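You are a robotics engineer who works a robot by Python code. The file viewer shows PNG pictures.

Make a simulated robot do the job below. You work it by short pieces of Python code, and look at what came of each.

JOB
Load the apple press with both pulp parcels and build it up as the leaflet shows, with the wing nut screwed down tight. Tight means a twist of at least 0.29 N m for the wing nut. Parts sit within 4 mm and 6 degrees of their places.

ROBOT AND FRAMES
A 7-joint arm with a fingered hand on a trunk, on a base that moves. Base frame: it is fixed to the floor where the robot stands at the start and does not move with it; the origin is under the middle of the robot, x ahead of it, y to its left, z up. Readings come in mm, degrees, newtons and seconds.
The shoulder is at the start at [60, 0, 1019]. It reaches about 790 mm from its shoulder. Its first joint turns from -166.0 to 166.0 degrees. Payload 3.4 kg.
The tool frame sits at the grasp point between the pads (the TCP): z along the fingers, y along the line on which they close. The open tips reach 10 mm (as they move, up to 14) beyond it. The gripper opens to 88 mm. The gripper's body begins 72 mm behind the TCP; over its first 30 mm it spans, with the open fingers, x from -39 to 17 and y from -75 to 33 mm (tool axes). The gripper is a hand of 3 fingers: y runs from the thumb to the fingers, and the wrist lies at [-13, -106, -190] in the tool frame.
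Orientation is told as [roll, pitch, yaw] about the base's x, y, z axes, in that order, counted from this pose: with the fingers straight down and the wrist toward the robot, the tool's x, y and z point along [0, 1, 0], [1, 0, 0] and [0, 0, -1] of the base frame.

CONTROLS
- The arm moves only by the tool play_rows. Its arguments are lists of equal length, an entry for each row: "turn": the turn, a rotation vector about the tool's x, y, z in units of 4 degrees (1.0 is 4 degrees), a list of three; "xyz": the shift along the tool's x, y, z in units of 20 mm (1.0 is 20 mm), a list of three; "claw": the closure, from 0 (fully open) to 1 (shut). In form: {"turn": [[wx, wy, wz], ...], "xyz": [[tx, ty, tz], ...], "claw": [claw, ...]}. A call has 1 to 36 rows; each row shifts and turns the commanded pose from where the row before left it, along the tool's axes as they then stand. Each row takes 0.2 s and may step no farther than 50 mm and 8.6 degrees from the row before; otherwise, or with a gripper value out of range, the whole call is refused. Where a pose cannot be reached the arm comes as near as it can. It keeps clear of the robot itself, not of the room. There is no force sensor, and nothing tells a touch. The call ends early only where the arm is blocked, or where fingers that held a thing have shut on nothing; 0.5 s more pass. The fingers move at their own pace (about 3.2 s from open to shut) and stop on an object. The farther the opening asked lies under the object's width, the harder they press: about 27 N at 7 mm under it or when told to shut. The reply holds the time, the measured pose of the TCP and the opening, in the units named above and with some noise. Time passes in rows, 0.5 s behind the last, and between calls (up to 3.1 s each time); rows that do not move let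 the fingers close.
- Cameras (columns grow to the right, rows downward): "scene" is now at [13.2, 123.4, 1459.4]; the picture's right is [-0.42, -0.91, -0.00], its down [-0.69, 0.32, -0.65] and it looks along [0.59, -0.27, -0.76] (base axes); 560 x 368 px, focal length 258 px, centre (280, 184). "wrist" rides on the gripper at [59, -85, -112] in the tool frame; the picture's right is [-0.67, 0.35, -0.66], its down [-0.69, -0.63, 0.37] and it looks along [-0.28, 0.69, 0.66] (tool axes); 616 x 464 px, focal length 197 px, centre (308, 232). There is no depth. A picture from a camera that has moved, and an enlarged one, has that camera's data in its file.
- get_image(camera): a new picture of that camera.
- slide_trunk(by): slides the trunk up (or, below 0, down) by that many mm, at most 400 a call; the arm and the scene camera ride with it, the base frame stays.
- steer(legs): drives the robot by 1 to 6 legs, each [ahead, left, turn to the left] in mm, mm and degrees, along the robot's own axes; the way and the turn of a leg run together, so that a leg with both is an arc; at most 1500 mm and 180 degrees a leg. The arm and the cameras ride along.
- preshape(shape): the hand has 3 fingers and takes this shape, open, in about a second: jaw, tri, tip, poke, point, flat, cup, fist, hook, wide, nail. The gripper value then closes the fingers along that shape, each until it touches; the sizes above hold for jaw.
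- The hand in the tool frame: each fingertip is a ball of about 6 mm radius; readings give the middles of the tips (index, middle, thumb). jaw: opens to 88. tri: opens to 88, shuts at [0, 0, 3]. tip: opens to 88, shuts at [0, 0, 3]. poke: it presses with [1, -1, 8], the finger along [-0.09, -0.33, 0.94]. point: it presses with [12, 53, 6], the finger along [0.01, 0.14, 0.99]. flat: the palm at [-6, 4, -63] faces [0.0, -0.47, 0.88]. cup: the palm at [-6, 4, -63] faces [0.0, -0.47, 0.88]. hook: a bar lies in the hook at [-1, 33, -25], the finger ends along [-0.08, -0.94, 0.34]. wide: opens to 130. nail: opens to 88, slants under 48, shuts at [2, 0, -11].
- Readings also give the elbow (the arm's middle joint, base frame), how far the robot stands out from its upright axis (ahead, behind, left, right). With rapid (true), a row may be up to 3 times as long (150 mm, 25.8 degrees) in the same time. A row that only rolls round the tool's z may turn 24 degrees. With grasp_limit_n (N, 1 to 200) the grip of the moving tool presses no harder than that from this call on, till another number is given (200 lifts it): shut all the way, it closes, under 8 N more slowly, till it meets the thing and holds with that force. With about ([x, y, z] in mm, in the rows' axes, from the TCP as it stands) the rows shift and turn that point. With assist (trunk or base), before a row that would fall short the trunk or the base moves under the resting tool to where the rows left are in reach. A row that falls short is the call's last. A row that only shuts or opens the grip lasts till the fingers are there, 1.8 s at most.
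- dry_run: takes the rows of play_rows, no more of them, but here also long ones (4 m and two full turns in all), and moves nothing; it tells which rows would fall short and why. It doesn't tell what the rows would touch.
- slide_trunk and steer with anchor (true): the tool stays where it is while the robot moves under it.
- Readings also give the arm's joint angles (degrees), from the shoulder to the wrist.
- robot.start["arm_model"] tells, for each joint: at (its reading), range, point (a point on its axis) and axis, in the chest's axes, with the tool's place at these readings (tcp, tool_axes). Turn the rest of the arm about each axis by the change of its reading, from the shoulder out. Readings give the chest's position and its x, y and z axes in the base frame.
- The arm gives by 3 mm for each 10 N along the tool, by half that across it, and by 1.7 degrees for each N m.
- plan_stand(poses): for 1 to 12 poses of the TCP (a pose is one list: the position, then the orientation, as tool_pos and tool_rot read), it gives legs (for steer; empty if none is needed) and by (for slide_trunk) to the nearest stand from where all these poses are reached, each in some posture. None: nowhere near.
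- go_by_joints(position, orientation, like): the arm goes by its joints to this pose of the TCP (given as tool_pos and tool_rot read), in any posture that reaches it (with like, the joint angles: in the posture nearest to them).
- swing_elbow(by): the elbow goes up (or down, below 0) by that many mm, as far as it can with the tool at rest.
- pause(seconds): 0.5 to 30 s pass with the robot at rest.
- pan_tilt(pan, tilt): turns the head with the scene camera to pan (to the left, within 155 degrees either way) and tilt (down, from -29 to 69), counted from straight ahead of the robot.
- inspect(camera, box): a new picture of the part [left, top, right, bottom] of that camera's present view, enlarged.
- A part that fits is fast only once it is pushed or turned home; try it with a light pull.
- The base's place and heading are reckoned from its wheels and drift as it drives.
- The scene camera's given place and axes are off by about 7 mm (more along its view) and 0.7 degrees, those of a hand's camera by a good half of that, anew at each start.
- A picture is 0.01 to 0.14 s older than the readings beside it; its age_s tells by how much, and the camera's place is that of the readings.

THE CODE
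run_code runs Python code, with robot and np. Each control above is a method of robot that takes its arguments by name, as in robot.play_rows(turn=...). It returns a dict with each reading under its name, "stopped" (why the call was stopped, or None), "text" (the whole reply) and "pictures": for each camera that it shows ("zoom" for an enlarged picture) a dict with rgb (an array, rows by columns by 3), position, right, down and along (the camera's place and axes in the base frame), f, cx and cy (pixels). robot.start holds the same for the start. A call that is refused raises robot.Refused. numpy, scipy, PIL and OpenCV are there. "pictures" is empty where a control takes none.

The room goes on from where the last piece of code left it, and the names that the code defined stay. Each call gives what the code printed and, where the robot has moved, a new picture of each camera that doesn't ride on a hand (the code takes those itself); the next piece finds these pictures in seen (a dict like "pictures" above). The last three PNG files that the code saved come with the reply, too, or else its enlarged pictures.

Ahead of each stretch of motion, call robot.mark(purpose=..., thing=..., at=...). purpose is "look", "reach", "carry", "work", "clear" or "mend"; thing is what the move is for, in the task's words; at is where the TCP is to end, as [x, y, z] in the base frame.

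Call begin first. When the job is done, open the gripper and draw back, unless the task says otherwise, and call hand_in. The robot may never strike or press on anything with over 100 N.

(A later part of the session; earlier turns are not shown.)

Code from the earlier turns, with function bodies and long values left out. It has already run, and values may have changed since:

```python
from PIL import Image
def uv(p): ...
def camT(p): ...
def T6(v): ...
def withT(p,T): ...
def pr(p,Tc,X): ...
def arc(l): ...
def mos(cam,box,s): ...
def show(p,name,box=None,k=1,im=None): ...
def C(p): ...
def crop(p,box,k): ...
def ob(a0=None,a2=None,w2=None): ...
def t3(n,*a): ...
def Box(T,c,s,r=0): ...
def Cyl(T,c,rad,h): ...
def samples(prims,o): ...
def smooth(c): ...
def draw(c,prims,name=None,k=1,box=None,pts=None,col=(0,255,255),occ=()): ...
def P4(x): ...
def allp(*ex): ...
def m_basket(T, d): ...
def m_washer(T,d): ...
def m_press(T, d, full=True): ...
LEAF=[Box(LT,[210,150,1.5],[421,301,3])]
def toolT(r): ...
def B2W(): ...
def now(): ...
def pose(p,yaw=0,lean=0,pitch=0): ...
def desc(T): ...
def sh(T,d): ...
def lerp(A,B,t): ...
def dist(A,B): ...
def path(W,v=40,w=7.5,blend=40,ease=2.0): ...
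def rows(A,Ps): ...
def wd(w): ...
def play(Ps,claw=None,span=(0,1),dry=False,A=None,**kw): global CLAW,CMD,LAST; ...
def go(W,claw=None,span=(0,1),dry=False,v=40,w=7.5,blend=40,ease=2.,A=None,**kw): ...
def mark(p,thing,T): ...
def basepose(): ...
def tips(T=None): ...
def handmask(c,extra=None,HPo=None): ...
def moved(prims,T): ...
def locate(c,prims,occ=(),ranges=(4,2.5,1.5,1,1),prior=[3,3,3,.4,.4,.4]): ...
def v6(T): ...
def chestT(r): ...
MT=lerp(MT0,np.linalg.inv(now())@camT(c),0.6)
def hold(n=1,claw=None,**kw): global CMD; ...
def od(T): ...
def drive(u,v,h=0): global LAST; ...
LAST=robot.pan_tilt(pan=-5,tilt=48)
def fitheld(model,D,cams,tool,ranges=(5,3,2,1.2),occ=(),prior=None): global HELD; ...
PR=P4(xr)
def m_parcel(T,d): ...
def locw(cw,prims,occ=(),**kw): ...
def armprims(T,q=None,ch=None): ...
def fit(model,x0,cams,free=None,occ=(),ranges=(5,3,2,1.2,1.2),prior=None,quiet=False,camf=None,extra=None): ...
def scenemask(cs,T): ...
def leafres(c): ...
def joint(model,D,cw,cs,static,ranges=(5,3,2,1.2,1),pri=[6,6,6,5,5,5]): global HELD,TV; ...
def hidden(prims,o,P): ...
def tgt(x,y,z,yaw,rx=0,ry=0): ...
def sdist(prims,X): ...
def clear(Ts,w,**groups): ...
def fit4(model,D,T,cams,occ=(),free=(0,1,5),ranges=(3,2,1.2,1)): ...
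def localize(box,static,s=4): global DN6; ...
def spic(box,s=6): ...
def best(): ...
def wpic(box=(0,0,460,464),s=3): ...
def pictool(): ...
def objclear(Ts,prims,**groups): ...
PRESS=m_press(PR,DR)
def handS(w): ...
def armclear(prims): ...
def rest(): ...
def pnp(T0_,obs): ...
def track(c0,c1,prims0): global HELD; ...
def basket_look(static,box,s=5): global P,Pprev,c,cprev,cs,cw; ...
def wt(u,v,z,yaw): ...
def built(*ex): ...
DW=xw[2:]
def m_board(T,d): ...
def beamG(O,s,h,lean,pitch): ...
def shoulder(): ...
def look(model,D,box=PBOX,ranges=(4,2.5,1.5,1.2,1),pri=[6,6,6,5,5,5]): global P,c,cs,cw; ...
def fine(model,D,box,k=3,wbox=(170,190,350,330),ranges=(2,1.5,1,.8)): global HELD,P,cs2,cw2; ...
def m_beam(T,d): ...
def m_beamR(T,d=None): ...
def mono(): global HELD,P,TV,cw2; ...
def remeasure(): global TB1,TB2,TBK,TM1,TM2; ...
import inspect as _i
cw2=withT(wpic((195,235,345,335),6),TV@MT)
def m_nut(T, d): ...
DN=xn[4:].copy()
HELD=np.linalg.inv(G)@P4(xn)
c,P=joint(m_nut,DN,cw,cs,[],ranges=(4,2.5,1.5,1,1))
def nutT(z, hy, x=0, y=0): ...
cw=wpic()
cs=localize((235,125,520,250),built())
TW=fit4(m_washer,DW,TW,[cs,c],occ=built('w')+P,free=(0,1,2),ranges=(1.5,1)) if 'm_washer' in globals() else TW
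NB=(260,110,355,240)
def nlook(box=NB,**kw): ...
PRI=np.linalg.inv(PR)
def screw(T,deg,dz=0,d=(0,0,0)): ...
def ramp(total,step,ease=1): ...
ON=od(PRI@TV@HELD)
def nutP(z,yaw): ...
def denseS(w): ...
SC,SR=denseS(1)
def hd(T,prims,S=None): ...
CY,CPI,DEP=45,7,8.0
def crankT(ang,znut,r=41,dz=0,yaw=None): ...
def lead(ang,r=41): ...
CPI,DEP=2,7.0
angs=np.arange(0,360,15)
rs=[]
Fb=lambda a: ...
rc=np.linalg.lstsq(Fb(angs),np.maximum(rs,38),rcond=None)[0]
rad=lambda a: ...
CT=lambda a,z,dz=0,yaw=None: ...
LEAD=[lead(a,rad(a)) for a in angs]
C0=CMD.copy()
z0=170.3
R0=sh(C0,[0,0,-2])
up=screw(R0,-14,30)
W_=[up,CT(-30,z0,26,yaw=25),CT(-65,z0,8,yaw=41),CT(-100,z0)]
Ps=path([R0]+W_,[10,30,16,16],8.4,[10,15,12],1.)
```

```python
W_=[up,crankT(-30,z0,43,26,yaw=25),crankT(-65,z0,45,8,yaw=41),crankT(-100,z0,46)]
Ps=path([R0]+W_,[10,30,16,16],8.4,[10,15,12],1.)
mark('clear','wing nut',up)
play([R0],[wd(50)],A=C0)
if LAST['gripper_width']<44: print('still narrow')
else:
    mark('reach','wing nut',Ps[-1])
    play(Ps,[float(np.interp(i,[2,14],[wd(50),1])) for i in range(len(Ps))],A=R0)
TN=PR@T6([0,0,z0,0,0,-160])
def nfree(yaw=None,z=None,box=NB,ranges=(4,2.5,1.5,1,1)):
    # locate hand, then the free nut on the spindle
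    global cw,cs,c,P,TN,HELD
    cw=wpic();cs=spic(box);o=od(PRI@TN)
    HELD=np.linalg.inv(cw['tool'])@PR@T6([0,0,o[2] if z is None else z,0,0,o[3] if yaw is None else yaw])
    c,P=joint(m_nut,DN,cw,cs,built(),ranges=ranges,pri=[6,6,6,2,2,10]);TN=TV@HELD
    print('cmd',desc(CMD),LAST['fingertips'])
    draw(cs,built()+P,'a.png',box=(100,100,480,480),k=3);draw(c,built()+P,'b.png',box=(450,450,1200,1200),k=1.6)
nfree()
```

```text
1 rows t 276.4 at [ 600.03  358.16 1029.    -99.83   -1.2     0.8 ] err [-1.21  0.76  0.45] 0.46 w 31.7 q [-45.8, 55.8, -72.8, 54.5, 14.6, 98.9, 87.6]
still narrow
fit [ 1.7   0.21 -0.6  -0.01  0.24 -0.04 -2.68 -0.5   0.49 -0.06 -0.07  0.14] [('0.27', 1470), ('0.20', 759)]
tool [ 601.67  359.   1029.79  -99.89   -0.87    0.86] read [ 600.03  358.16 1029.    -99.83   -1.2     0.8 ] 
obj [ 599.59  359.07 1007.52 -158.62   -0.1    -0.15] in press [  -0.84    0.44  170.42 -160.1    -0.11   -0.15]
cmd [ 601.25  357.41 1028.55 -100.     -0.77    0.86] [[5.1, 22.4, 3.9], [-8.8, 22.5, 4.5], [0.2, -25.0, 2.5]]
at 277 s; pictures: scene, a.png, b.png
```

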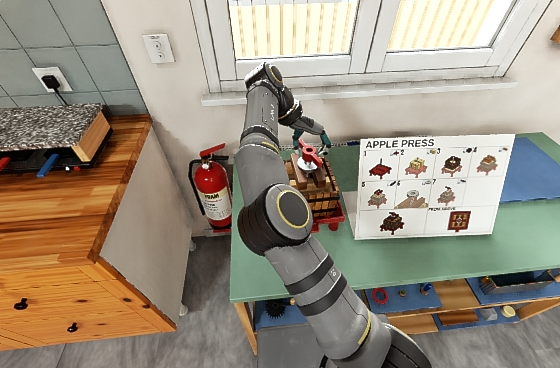

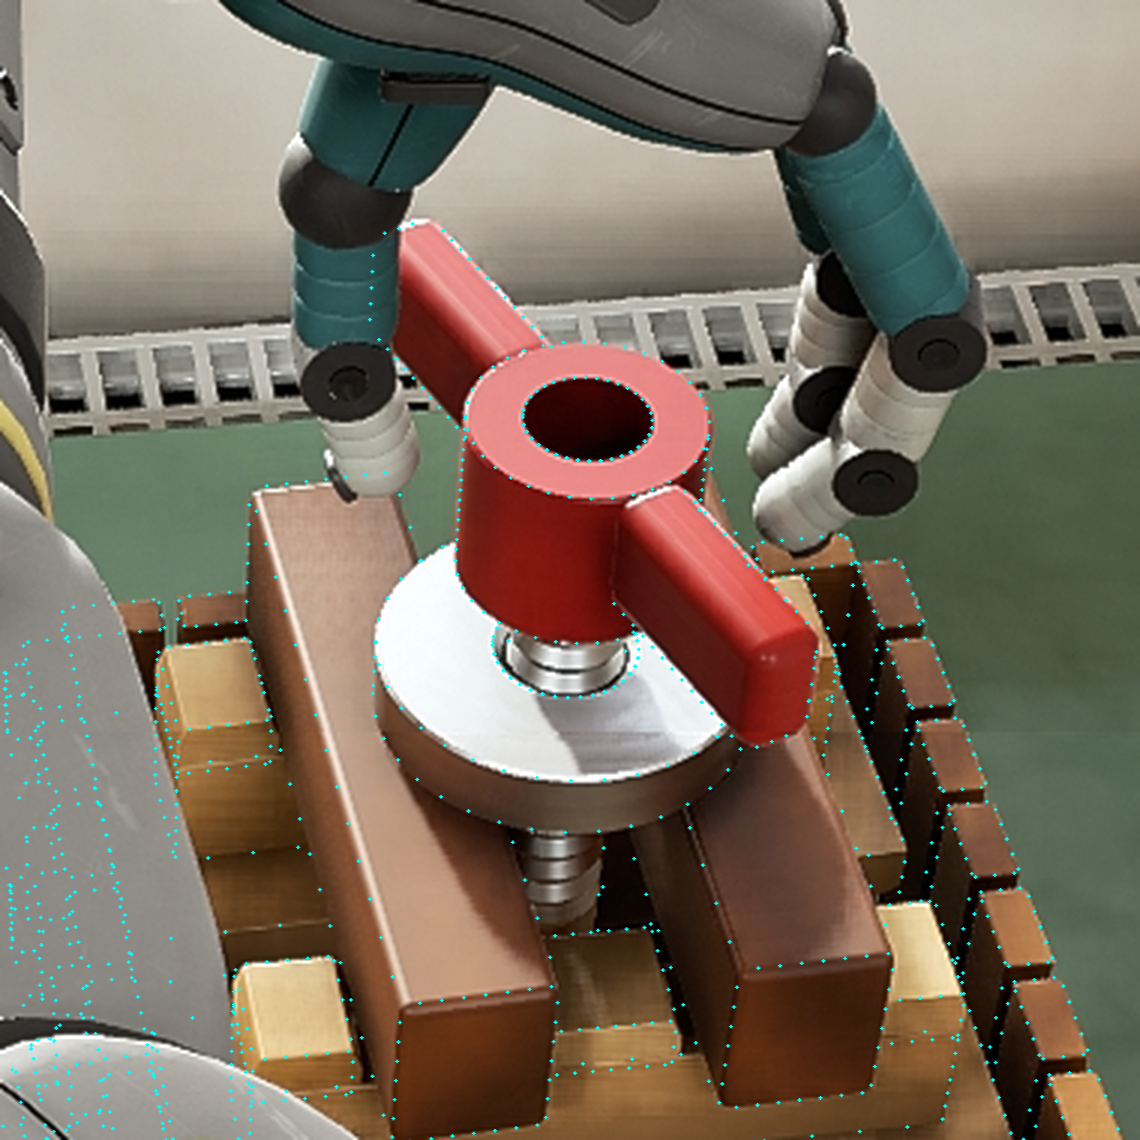

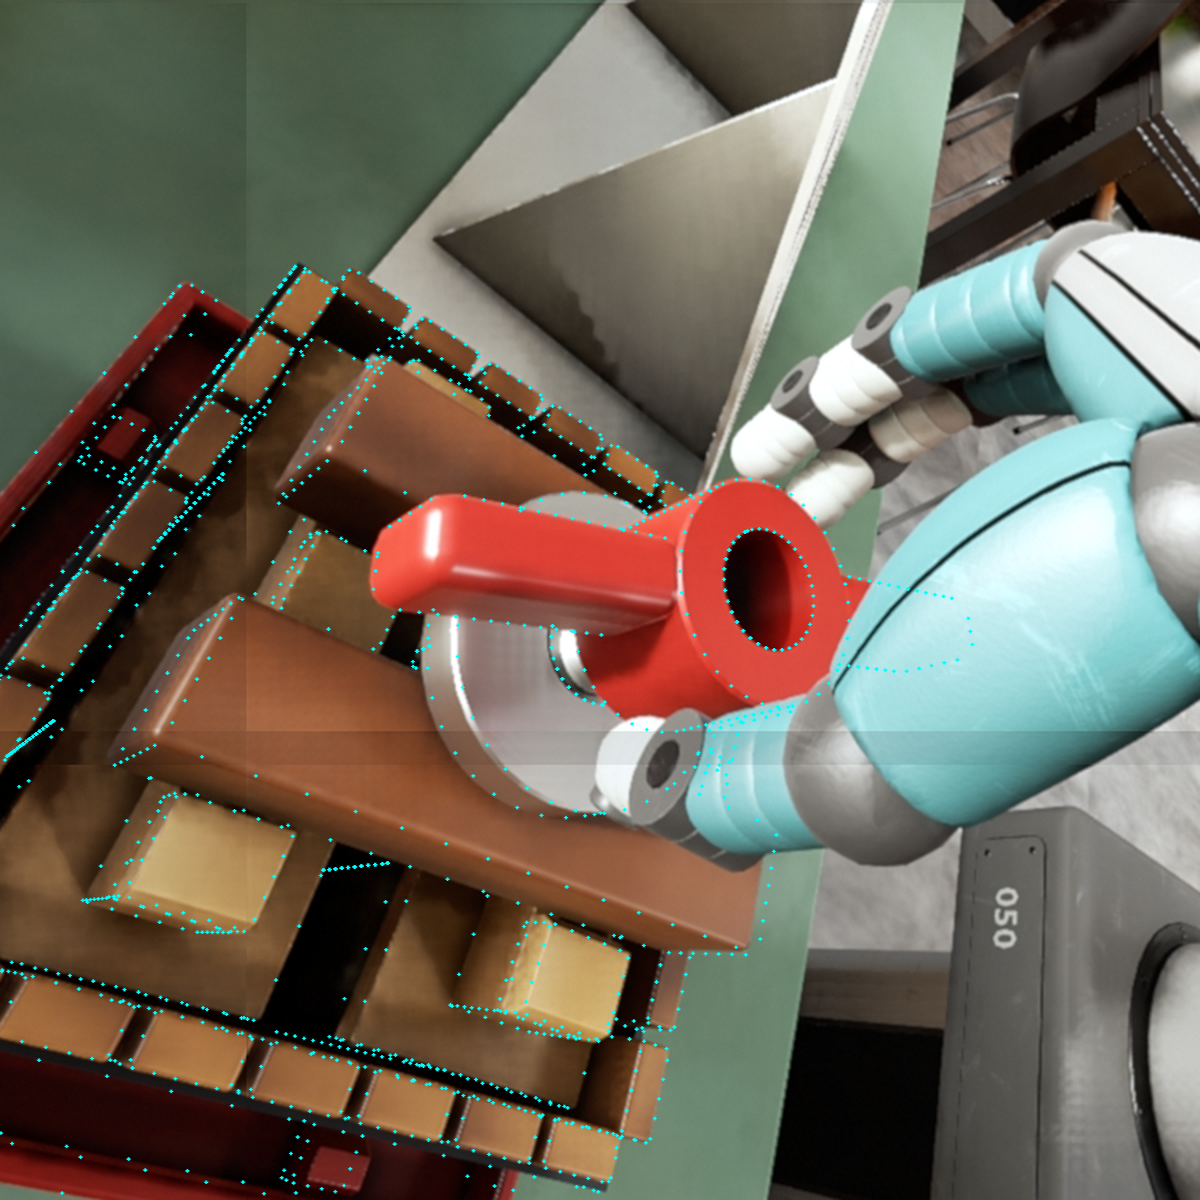

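```python
A=TV.copy()
Ps=path([A]+W_,[10,30,16,16],8.4,[10,15,12],1.)
mark('reach','wing nut',Ps[-1])
play(Ps,[float(np.interp(i,[2,14],[wd(50),1])) for i in range(len(Ps))],A=A)
nfree()
```

```text
21 rows t 281.9 at [ 588.34  311.01 1030.9    44.89    0.3     1.7 ] err [-1.68 -2.08  0.59] 0.44 w 0.0 q [-11.9, 17.5, -33.4, 89.6, 49.5, 65.5, -81.6]
fit [-1.04 -1.47 -0.09  0.16 -0.18  0.19  2.44  0.67 -0.86  0.04 -0.23 -0.09] [('0.24', 1630), ('0.20', 2024)]
tool [ 588.17  312.6  1030.58   44.7     0.01    1.58] read [ 588.34  311.01 1030.9    44.89    0.3     1.7 ] 
obj [ 599.02  358.87 1008.15 -158.72   -0.43   -0.15] in press [  -1.42    0.26  171.04 -160.2    -0.43   -0.14]
cmd [ 590.02  313.09 1030.31   45.      0.      2.  ] [[5.4, -0.6, 2.6], [-8.8, 1.1, 2.9], [-1.1, -6.9, 2.2]]
at 282 s; pictures: scene, a.png, b.png
```

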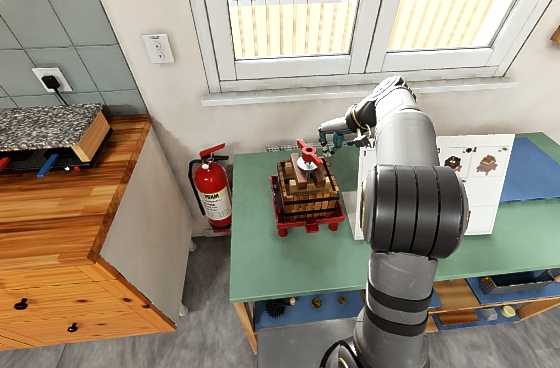

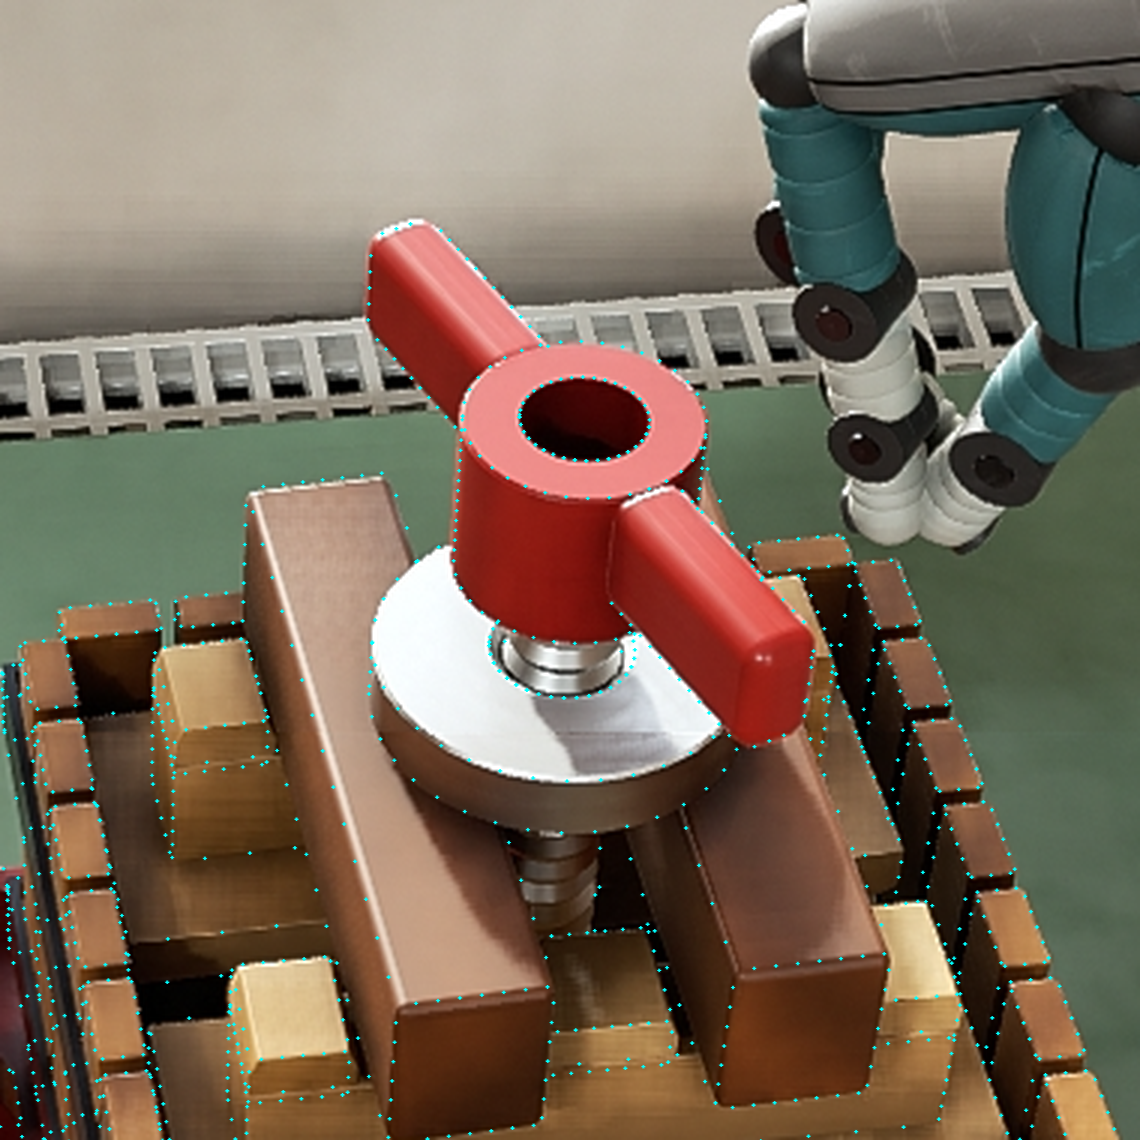

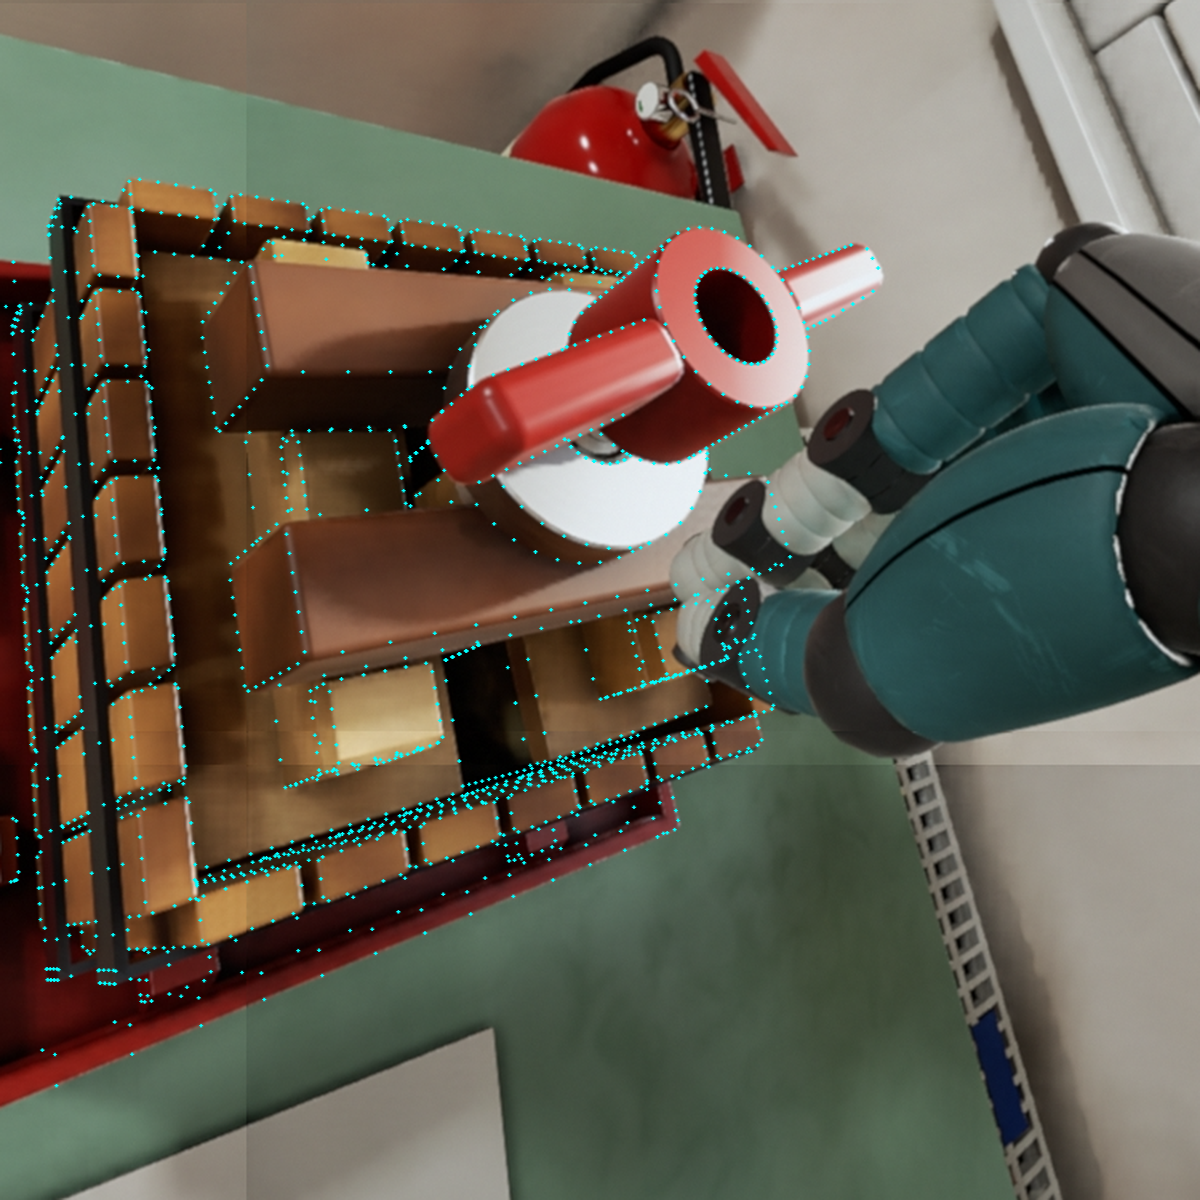

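```python
def onx(px,x):
    Tc=np.linalg.inv(TV)@camT(c);d=Tc[:3,:3]@np.array([(px[0]-c['cx'])/c['f'],(px[1]-c['cy'])/c['f'],1]);return Tc[:3,3]+d*(x-Tc[0,3])/d[0]
for n,p_,x_ in [('DIP',(737,515),11.5),('PIP',(835,425),13.5),('IP',(730,620),6.5)]:print(n,onx((450+p_[0]/1.6,450+p_[1]/1.6),x_))
def denseFrom(S):
    out=list(S)
    for a,b in [(0,3),(1,4),(3,5),(4,6),(2,11),(11,12)]:
        for t in (.25,.5,.75):out.append((np.array(S[a][0])*(1-t)+np.array(S[b][0])*t,S[a][1]*(1-t)+S[b][1]*t))
    return np.array([c for c,r in out],float),np.array([r for c,r in out])
S=handS(0);print(S[:15])
im=draw(c,[],None,box=(800,600,1100,950),k=4,pts=[(TV@np.r_[s[0],1])[:3] for s in S[:15]]);Image.fromarray(im).save('a.png')
draw(cs,[],'b.png',box=(330,100,570,320),k=5,pts=[(TV@np.r_[s[0],1])[:3] for s in S[:15]]);
```

```text
DIP [ 11.5    1.35 -11.64]
PIP [ 13.5    9.53 -30.48]
IP [  6.5  -14.73 -13.94]
[((4.5, 6.0, 3.5), 6.2), ((-9.5, 6.0, 3.5), 6.2), ((0, -6.0, 3), 6.7), ((4.5, np.float64(18.0), np.float64(-7.0)), 6.5), ((-11, np.float64(19.0), np.float64(-7.0)), 6.5), ((6, np.float64(27.0), -27), 7.5), ((-12, np.float64(31.0), -27), 7.5), ((8, np.float64(24.0), -47), 7.5), ((-11, np.float64(27.0), -47), 7.5), ((10, 22, -67), 9), ((-10, 25, -67), 10), ((-1, np.float64(-19.5), -14), 8), ((-2, np.float64(-22.0), -27), 8), ((-3, np.float64(-24.0), -40), 9.5), ((1, np.float64(-17.0), -60), 15)]
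at 282 s; pictures: a.png, b.png
```

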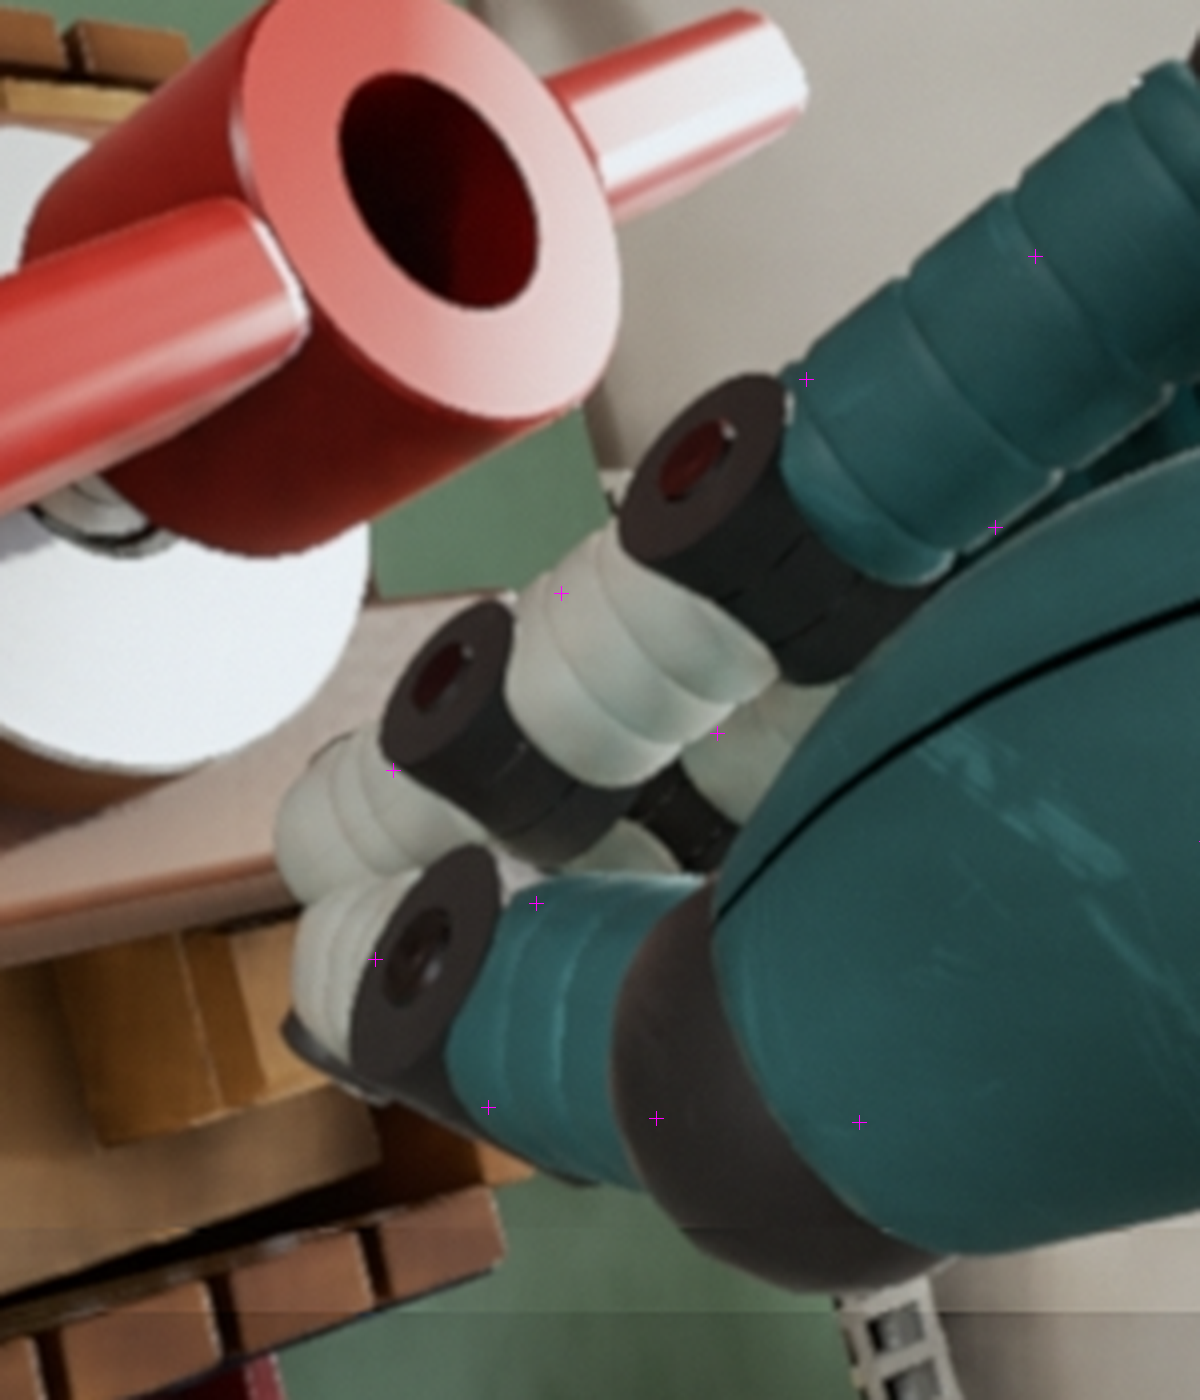

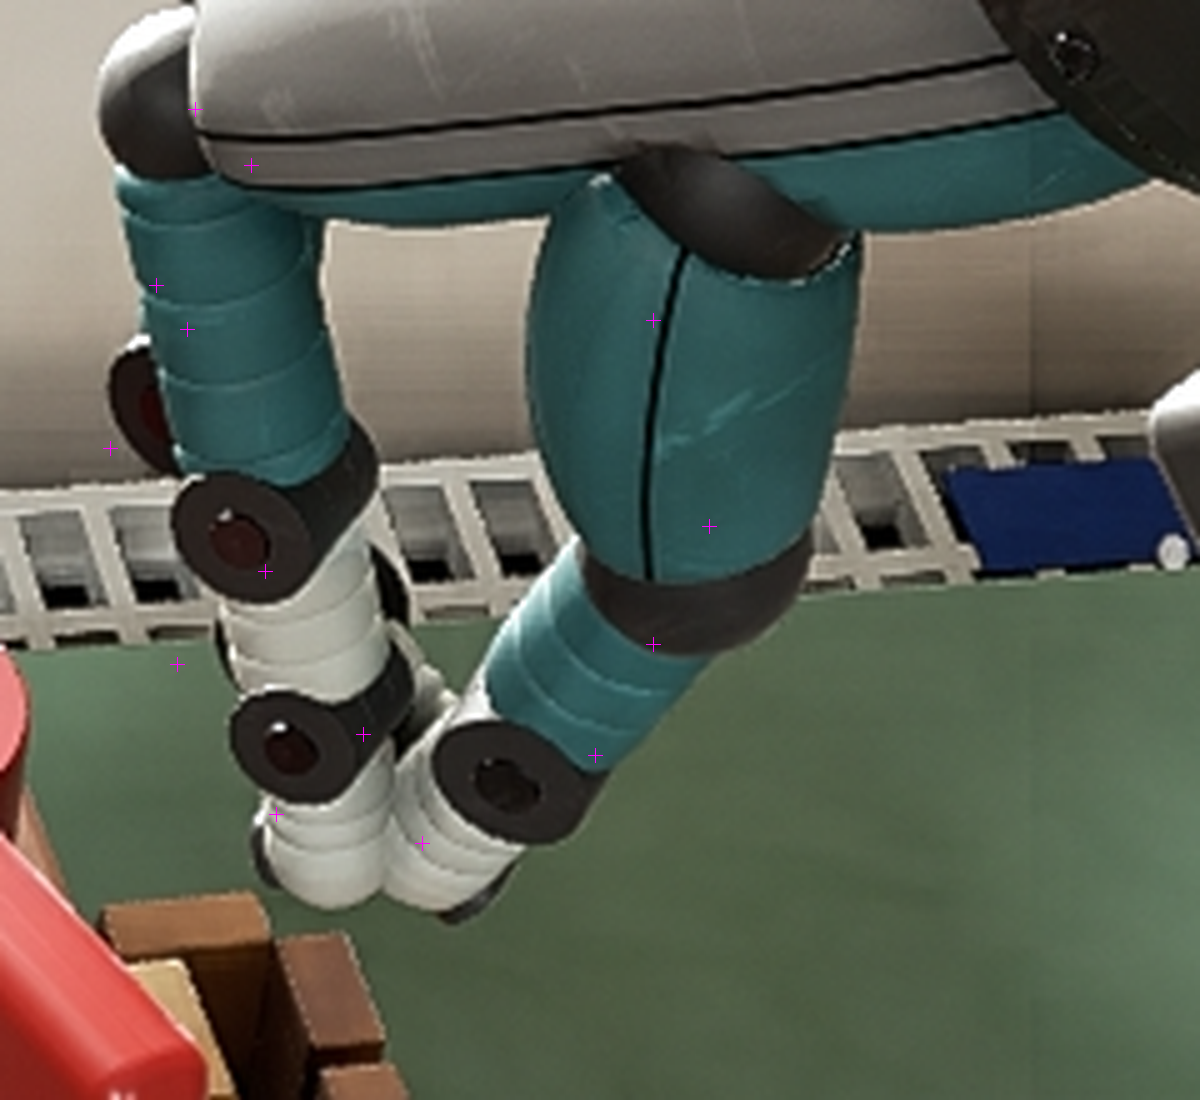

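```python
S=handS(0)
S[0]=((5.4,-.6,2.6),6.2);S[1]=((-8.8,1.1,2.9),6.2);S[2]=((-1.1,-6.9,2.2),6.7);S[3]=((5,4,-11),6.5);S[4]=((-10.5,12,-8),6.5);S[5]=((6,11,-30),7.5);S[6]=((-12,25,-27),7.5);S[11]=((-1,-14.5,-12),7.5);S[12]=((-2,-20,-26),8)
SC,SR=denseFrom(S)
def crankT(ang,znut,r=41,dz=0,yaw=None):
    T=pose([0,0,0],CY if yaw is None else yaw,0,CPI)
    X=(PR@np.r_[r*np.cos(np.radians(ang))-1,r*np.sin(np.radians(ang)),znut+27-DEP+dz,1])[:3]
    T[:3,3]=X-T[:3,:3]@np.array([-2.5,-1.5,3.]);return T
CPI,DEP=2,8.0
rs=[float([r for r in np.arange(28,60,.5) if hd(crankT(a,165,r),nutP(165,0)[:1])>6][0]) for a in angs]
rc=np.linalg.lstsq(Fb(angs),np.maximum(rs,39),rcond=None)[0];print(rs,rc)
LEAD=[lead(a,rad(a)) for a in angs]
hub=[hd(CT(a,165),nutP(165,0)[:1]) for a in angs];ov=[hd(CT(a,165),nutP(165,a)[2:]) for a in angs]
print('r',[round(rad(a)) for a in angs]);print('hub',np.round(hub,1));print('lead',LEAD);print('overlap',np.round(ov,1))
def crank(a0,a1,z0,pitch,ac,A,dry=False,step=20,**kw):
    aa=a0+(a1-a0)*ramp(a1-a0,step,2)
    Ps=[CT(a,z0-pitch*max(0,ac-a)/360) for a in aa]
    d=A[:3,3]-CT(a0,z0)[:3,3]
    Ps=[sh(T,d*max(0,1-(i+1)/3)) for i,T in enumerate(Ps)]
    if not dry:mark('work','wing nut',Ps[-1])
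    return play(Ps,A=A,dry=dry,**kw)
if min(hub)>3 and max(ov)<-6.5:
    a0,a1=-100,-100-560
    r=crank(a0,a1,170.7,5,-135,TV,dry=True)
    if 'every row' in r['text']:
        crank(a0,a1,170.7,5,-135,TV)
        wy=a1-np.interp(a1%360,angs,LEAD,period=360);print('expect yaw',wy,wy%360)
        nfree(wy,170.7-5*(-160-wy)/360,ranges=(8,6,4,2.5,1.5,1,1))
```

```text
[41.0, 43.5, 44.5, 44.5, 42.5, 39.5, 36.0, 34.0, 35.0, 36.0, 39.0, 42.0, 44.5, 45.5, 45.0, 42.5, 38.5, 37.0, 38.0, 39.0, 39.0, 38.5, 38.0, 38.0] [40.92 -0.46  0.41  1.93  2.19]
r [42, 43, 44, 43, 42, 41, 39, 39, 39, 39, 41, 42, 43, 44, 44, 43, 42, 40, 39, 38, 37, 38, 39, 41]
hub [ 7.6  6.2  5.4  5.2  5.7  7.   9.2 11.1  9.9  9.4  7.7  6.2  5.4  5.   5.5  6.8  8.8  9.2  6.6  4.9  4.8  5.7  7.5  9.2]
lead [np.float64(33.5), np.float64(29.5), np.float64(24.0), np.float64(22.0), np.float64(24.5), np.float64(28.0), np.float64(32.0), np.float64(36.0), np.float64(39.0), np.float64(40.0), np.float64(38.5), np.float64(34.0), np.float64(28.0), np.float64(25.0), np.float64(26.5), np.float64(28.0), np.float64(29.5), np.float64(30.5), np.float64(31.0), np.float64(32.0), np.float64(35.5), np.float64(37.5), np.float64(38.0), np.float64(36.5)]
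overlap [-10.3 -11.2 -11.7 -10.1  -8.5  -7.3  -7.   -8.8 -10.4 -11.4 -11.6 -11.1 -10.5 -10.1 -10.1 -10.   -8.5  -7.3  -7.   -8.8 -10.4 -11.4 -11.6 -11.1]
30 rows: every row is in reach
fingertips at the last pose, as now bent (base frame): [[710.0, 226.0, 1020.0], [717.0, 214.0, 1020.0], [707.0, 217.0, 1020.0]]
30 rows t 288.5 at [ 617.8   398.2  1023.     45.58    0.      2.4 ] err [-0.9  -0.06  0.44] 0.71 w 0.0 q [-20.2, 20.9, -30.1, 86.6, 49.5, 58.1, -72.8]
expect yaw -684.5 35.5
fit [-1.57  1.2  -0.99 -0.16 -0.24  0.06  3.2  -2.01 -0.21 -0.25 -1.24  0.78] [('0.21', 1174), ('0.21', 1564)]
tool [ 618.31  398.34 1022.13   45.29   -0.05    2.53] read [ 617.8   398.2  1023.     45.58    0.      2.4 ] 
obj [ 598.52  359.19 1001.8    36.08   -0.73   -1.31] in press [ -1.91   0.58 164.7   34.6   -0.77  -1.29]
cmd [ 618.7   398.26 1022.56   45.      0.      2.  ] [[7.7, 1.6, 2.9], [-9.6, 1.9, 3.0], [-1.9, -2.9, -1.6]]
at 288 s; pictures: scene, a.png, b.png
```

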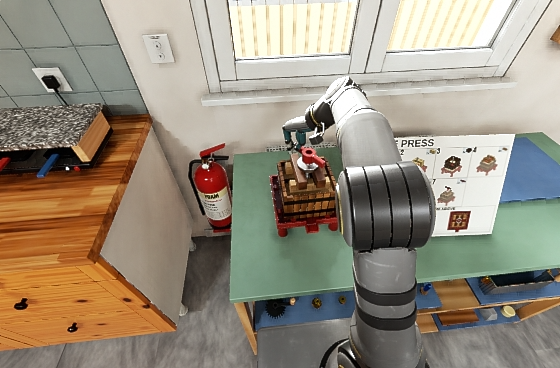

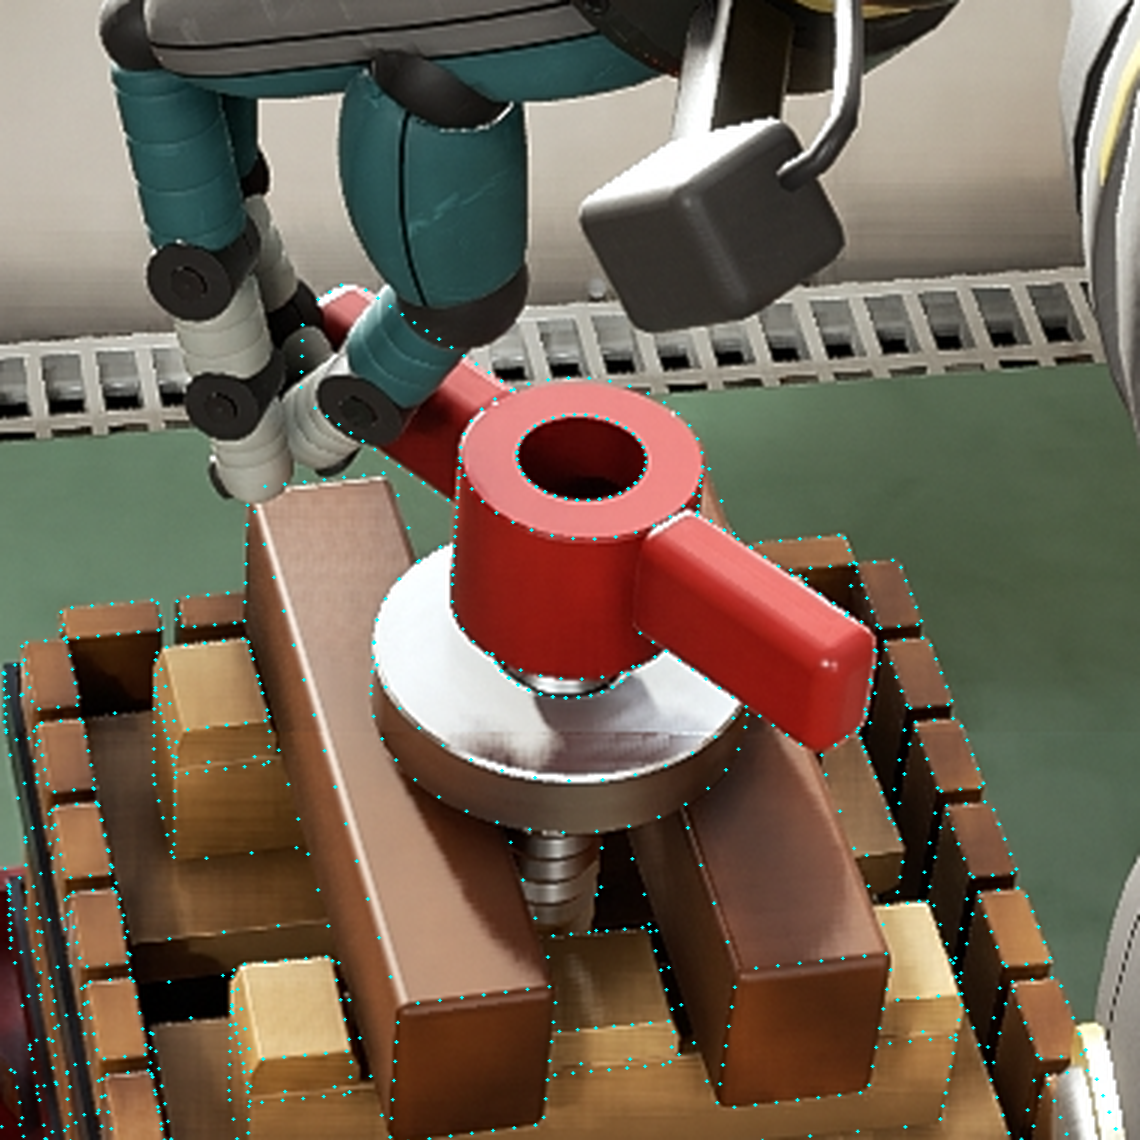

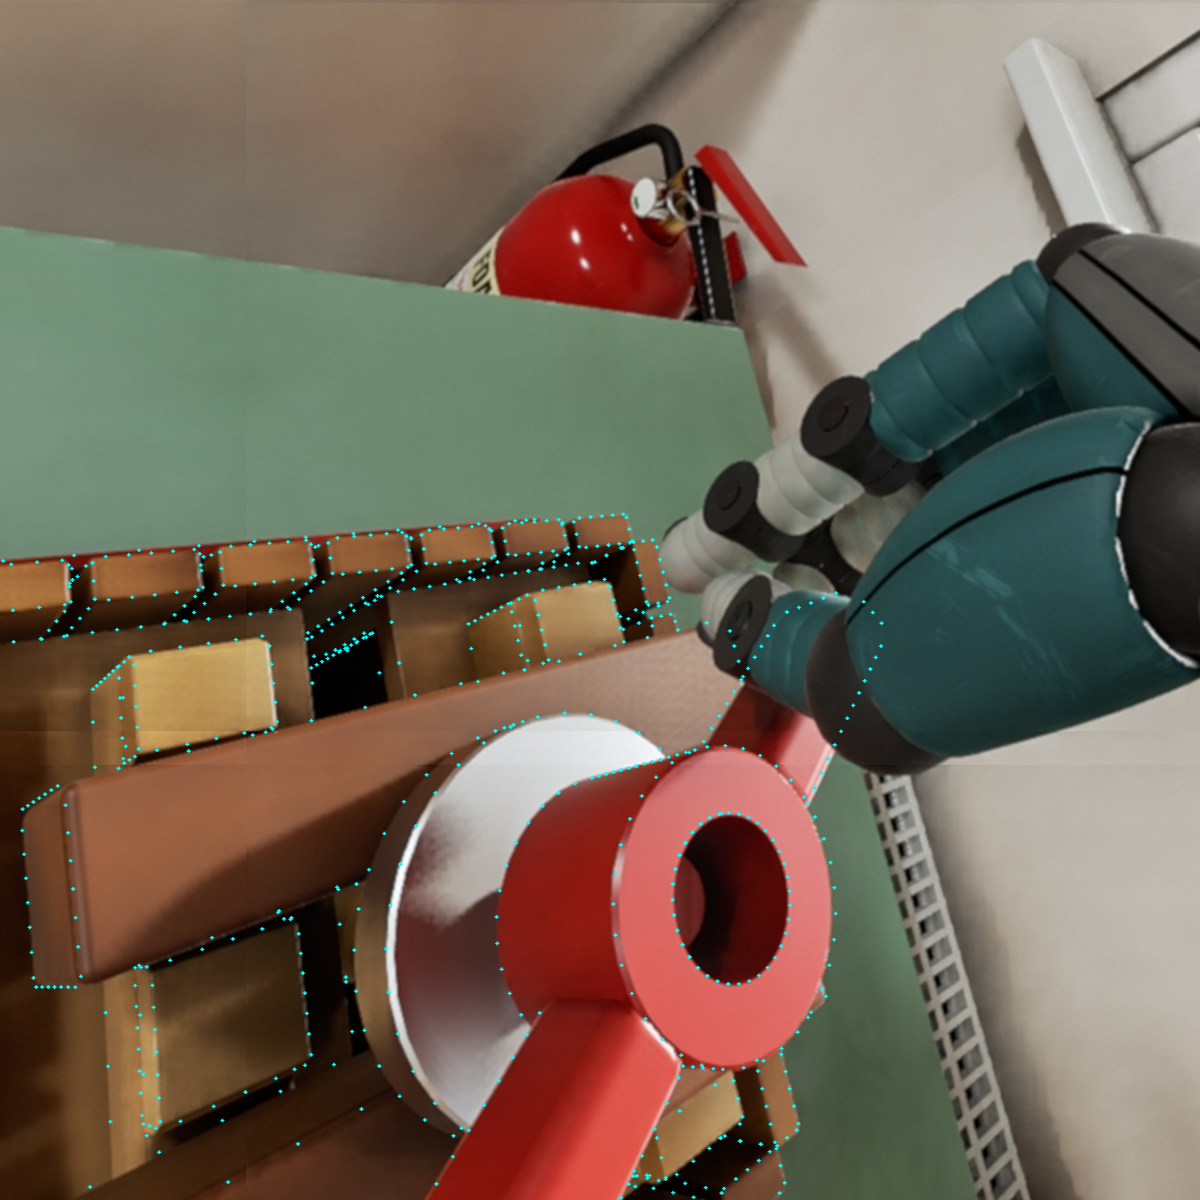

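```python
def gap(cs_=None,yaw=None,z=None,quiet=False):
    cs_=cs_ or cs;o=od(PRI@TN);ow=od(PRI@TW)
    x0=[o[2]+.75*o[0] if z is None else z,o[3] if yaw is None else yaw,ow[2],0,0]
    mdl=lambda x:m_nut(PR@T6([0,x[3],x[0],0,0,x[1]]),DN)+m_washer(PR@T6([0,x[4],x[2],0,0,0]),DW)
    x=fit(mdl,x0,[cs_],occ=built('w'),ranges=(2,1.2,1,1),quiet=quiet)
    print('nut z %.2f yaw %.2f washer top %.2f gap %.2f'%(x[0],x[1],x[2]+DW[1],x[0]-x[2]-DW[1]));return x,mdl(x)
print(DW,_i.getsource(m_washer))
x,Pn=gap();draw(cs,Pn,'a.png',box=(190,180,410,400),k=5);
```

```text
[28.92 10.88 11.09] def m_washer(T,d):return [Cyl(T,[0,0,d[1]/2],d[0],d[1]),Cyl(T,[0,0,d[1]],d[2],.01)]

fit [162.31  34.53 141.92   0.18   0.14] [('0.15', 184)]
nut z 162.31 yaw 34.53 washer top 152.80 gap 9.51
at 288 s; pictures: a.png
```

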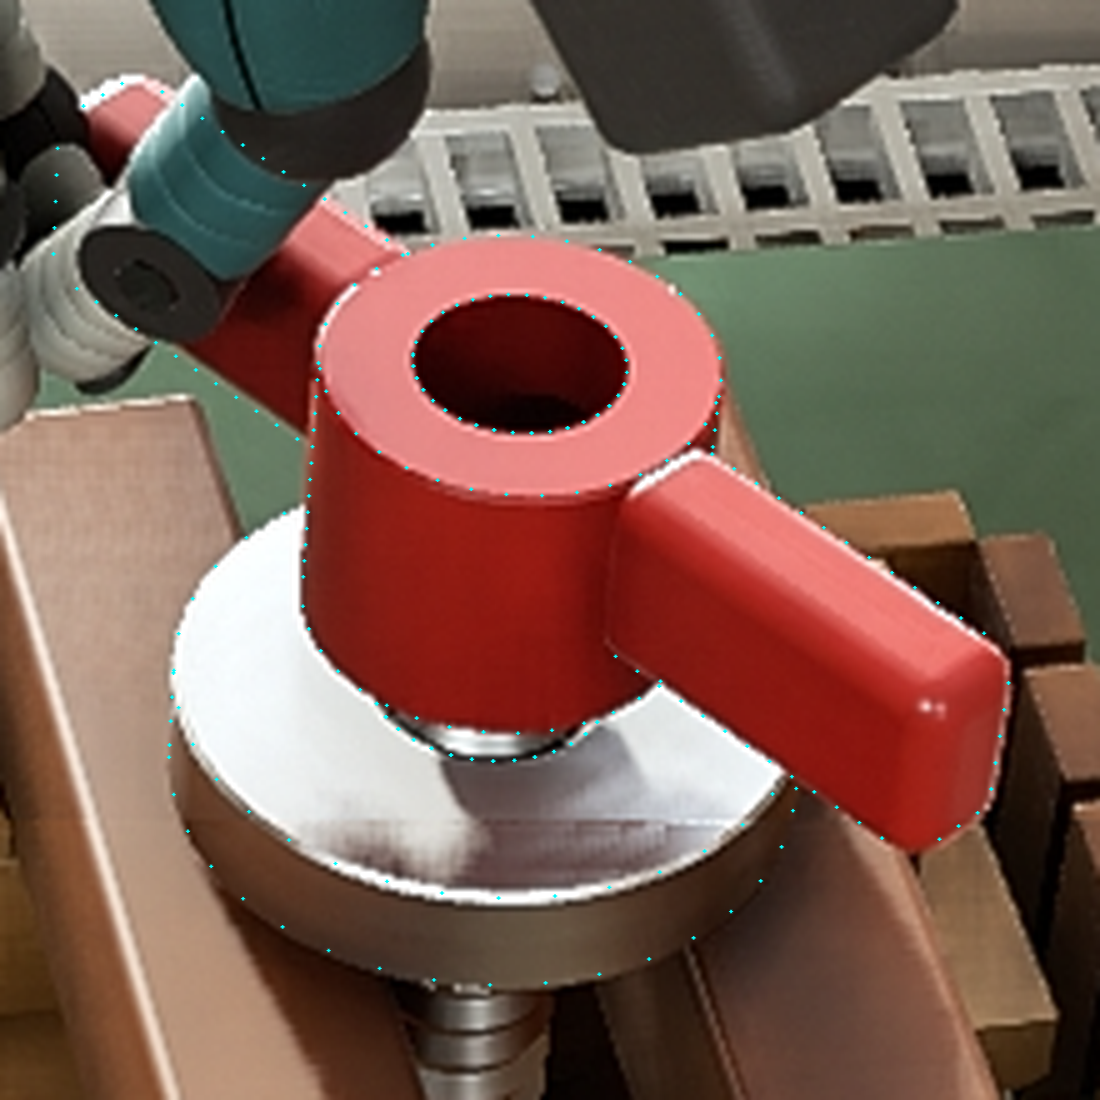

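```python
def gap2(tilt=False):
    global cw2
    o=od(PRI@TN);ow=od(PRI@TW)
    q=pr(c,camT(c),(PR@np.r_[0,0,o[2]+10,1])[None,:3])[0]/3
    bx=[int(q[0]-90),int(q[1]-75),int(q[0]+90),int(q[1]+75)]
    cw2=handmask(withT(wpic(bx,6),TV@MT))
    mdl=lambda x:m_nut(PR@T6([x[0],x[1],x[2],x[7],x[8],0])@T6([0,0,0,0,0,x[3]]),DN)+m_washer(PR@T6([x[4],x[5],x[6],x[9],x[10],0]),DW)
    x=fit(mdl,[o[0],o[1],o[2],o[3],*ow[:3],0,0,0,0],[cs,cw2],free=list(range(11 if tilt else 7)),occ=built('w'),ranges=(2,1.2,1,.7))
    print('gap %.2f'%(x[2]-x[6]-DW[1]));return x,mdl(x)
x,Pn=gap2();draw(cw2,Pn+PRESS[-1:],'a.png',k=1.3)
x,Pn=gap2(True);draw(cw2,Pn,'b.png',k=1.3,pts=[(PR@np.r_[5.5*np.cos(t),5.5*np.sin(t),177.3,1])[:3] for t in np.linspace(0,6.28,13)]);
```

```text
fit [ -1.61   0.61 163.73  34.49  -0.4    0.19 142.18   0.     0.     0.     0.  ] [('0.16', 186), ('0.09', 101)]
gap 10.67
fit [ -1.9    0.61 164.68  34.6    0.07  -0.31 142.48  -0.58  -1.3   -1.55  -2.  ] [('0.15', 177), ('0.10', 100)]
gap 11.32
at 288 s; pictures: a.png, b.png
```

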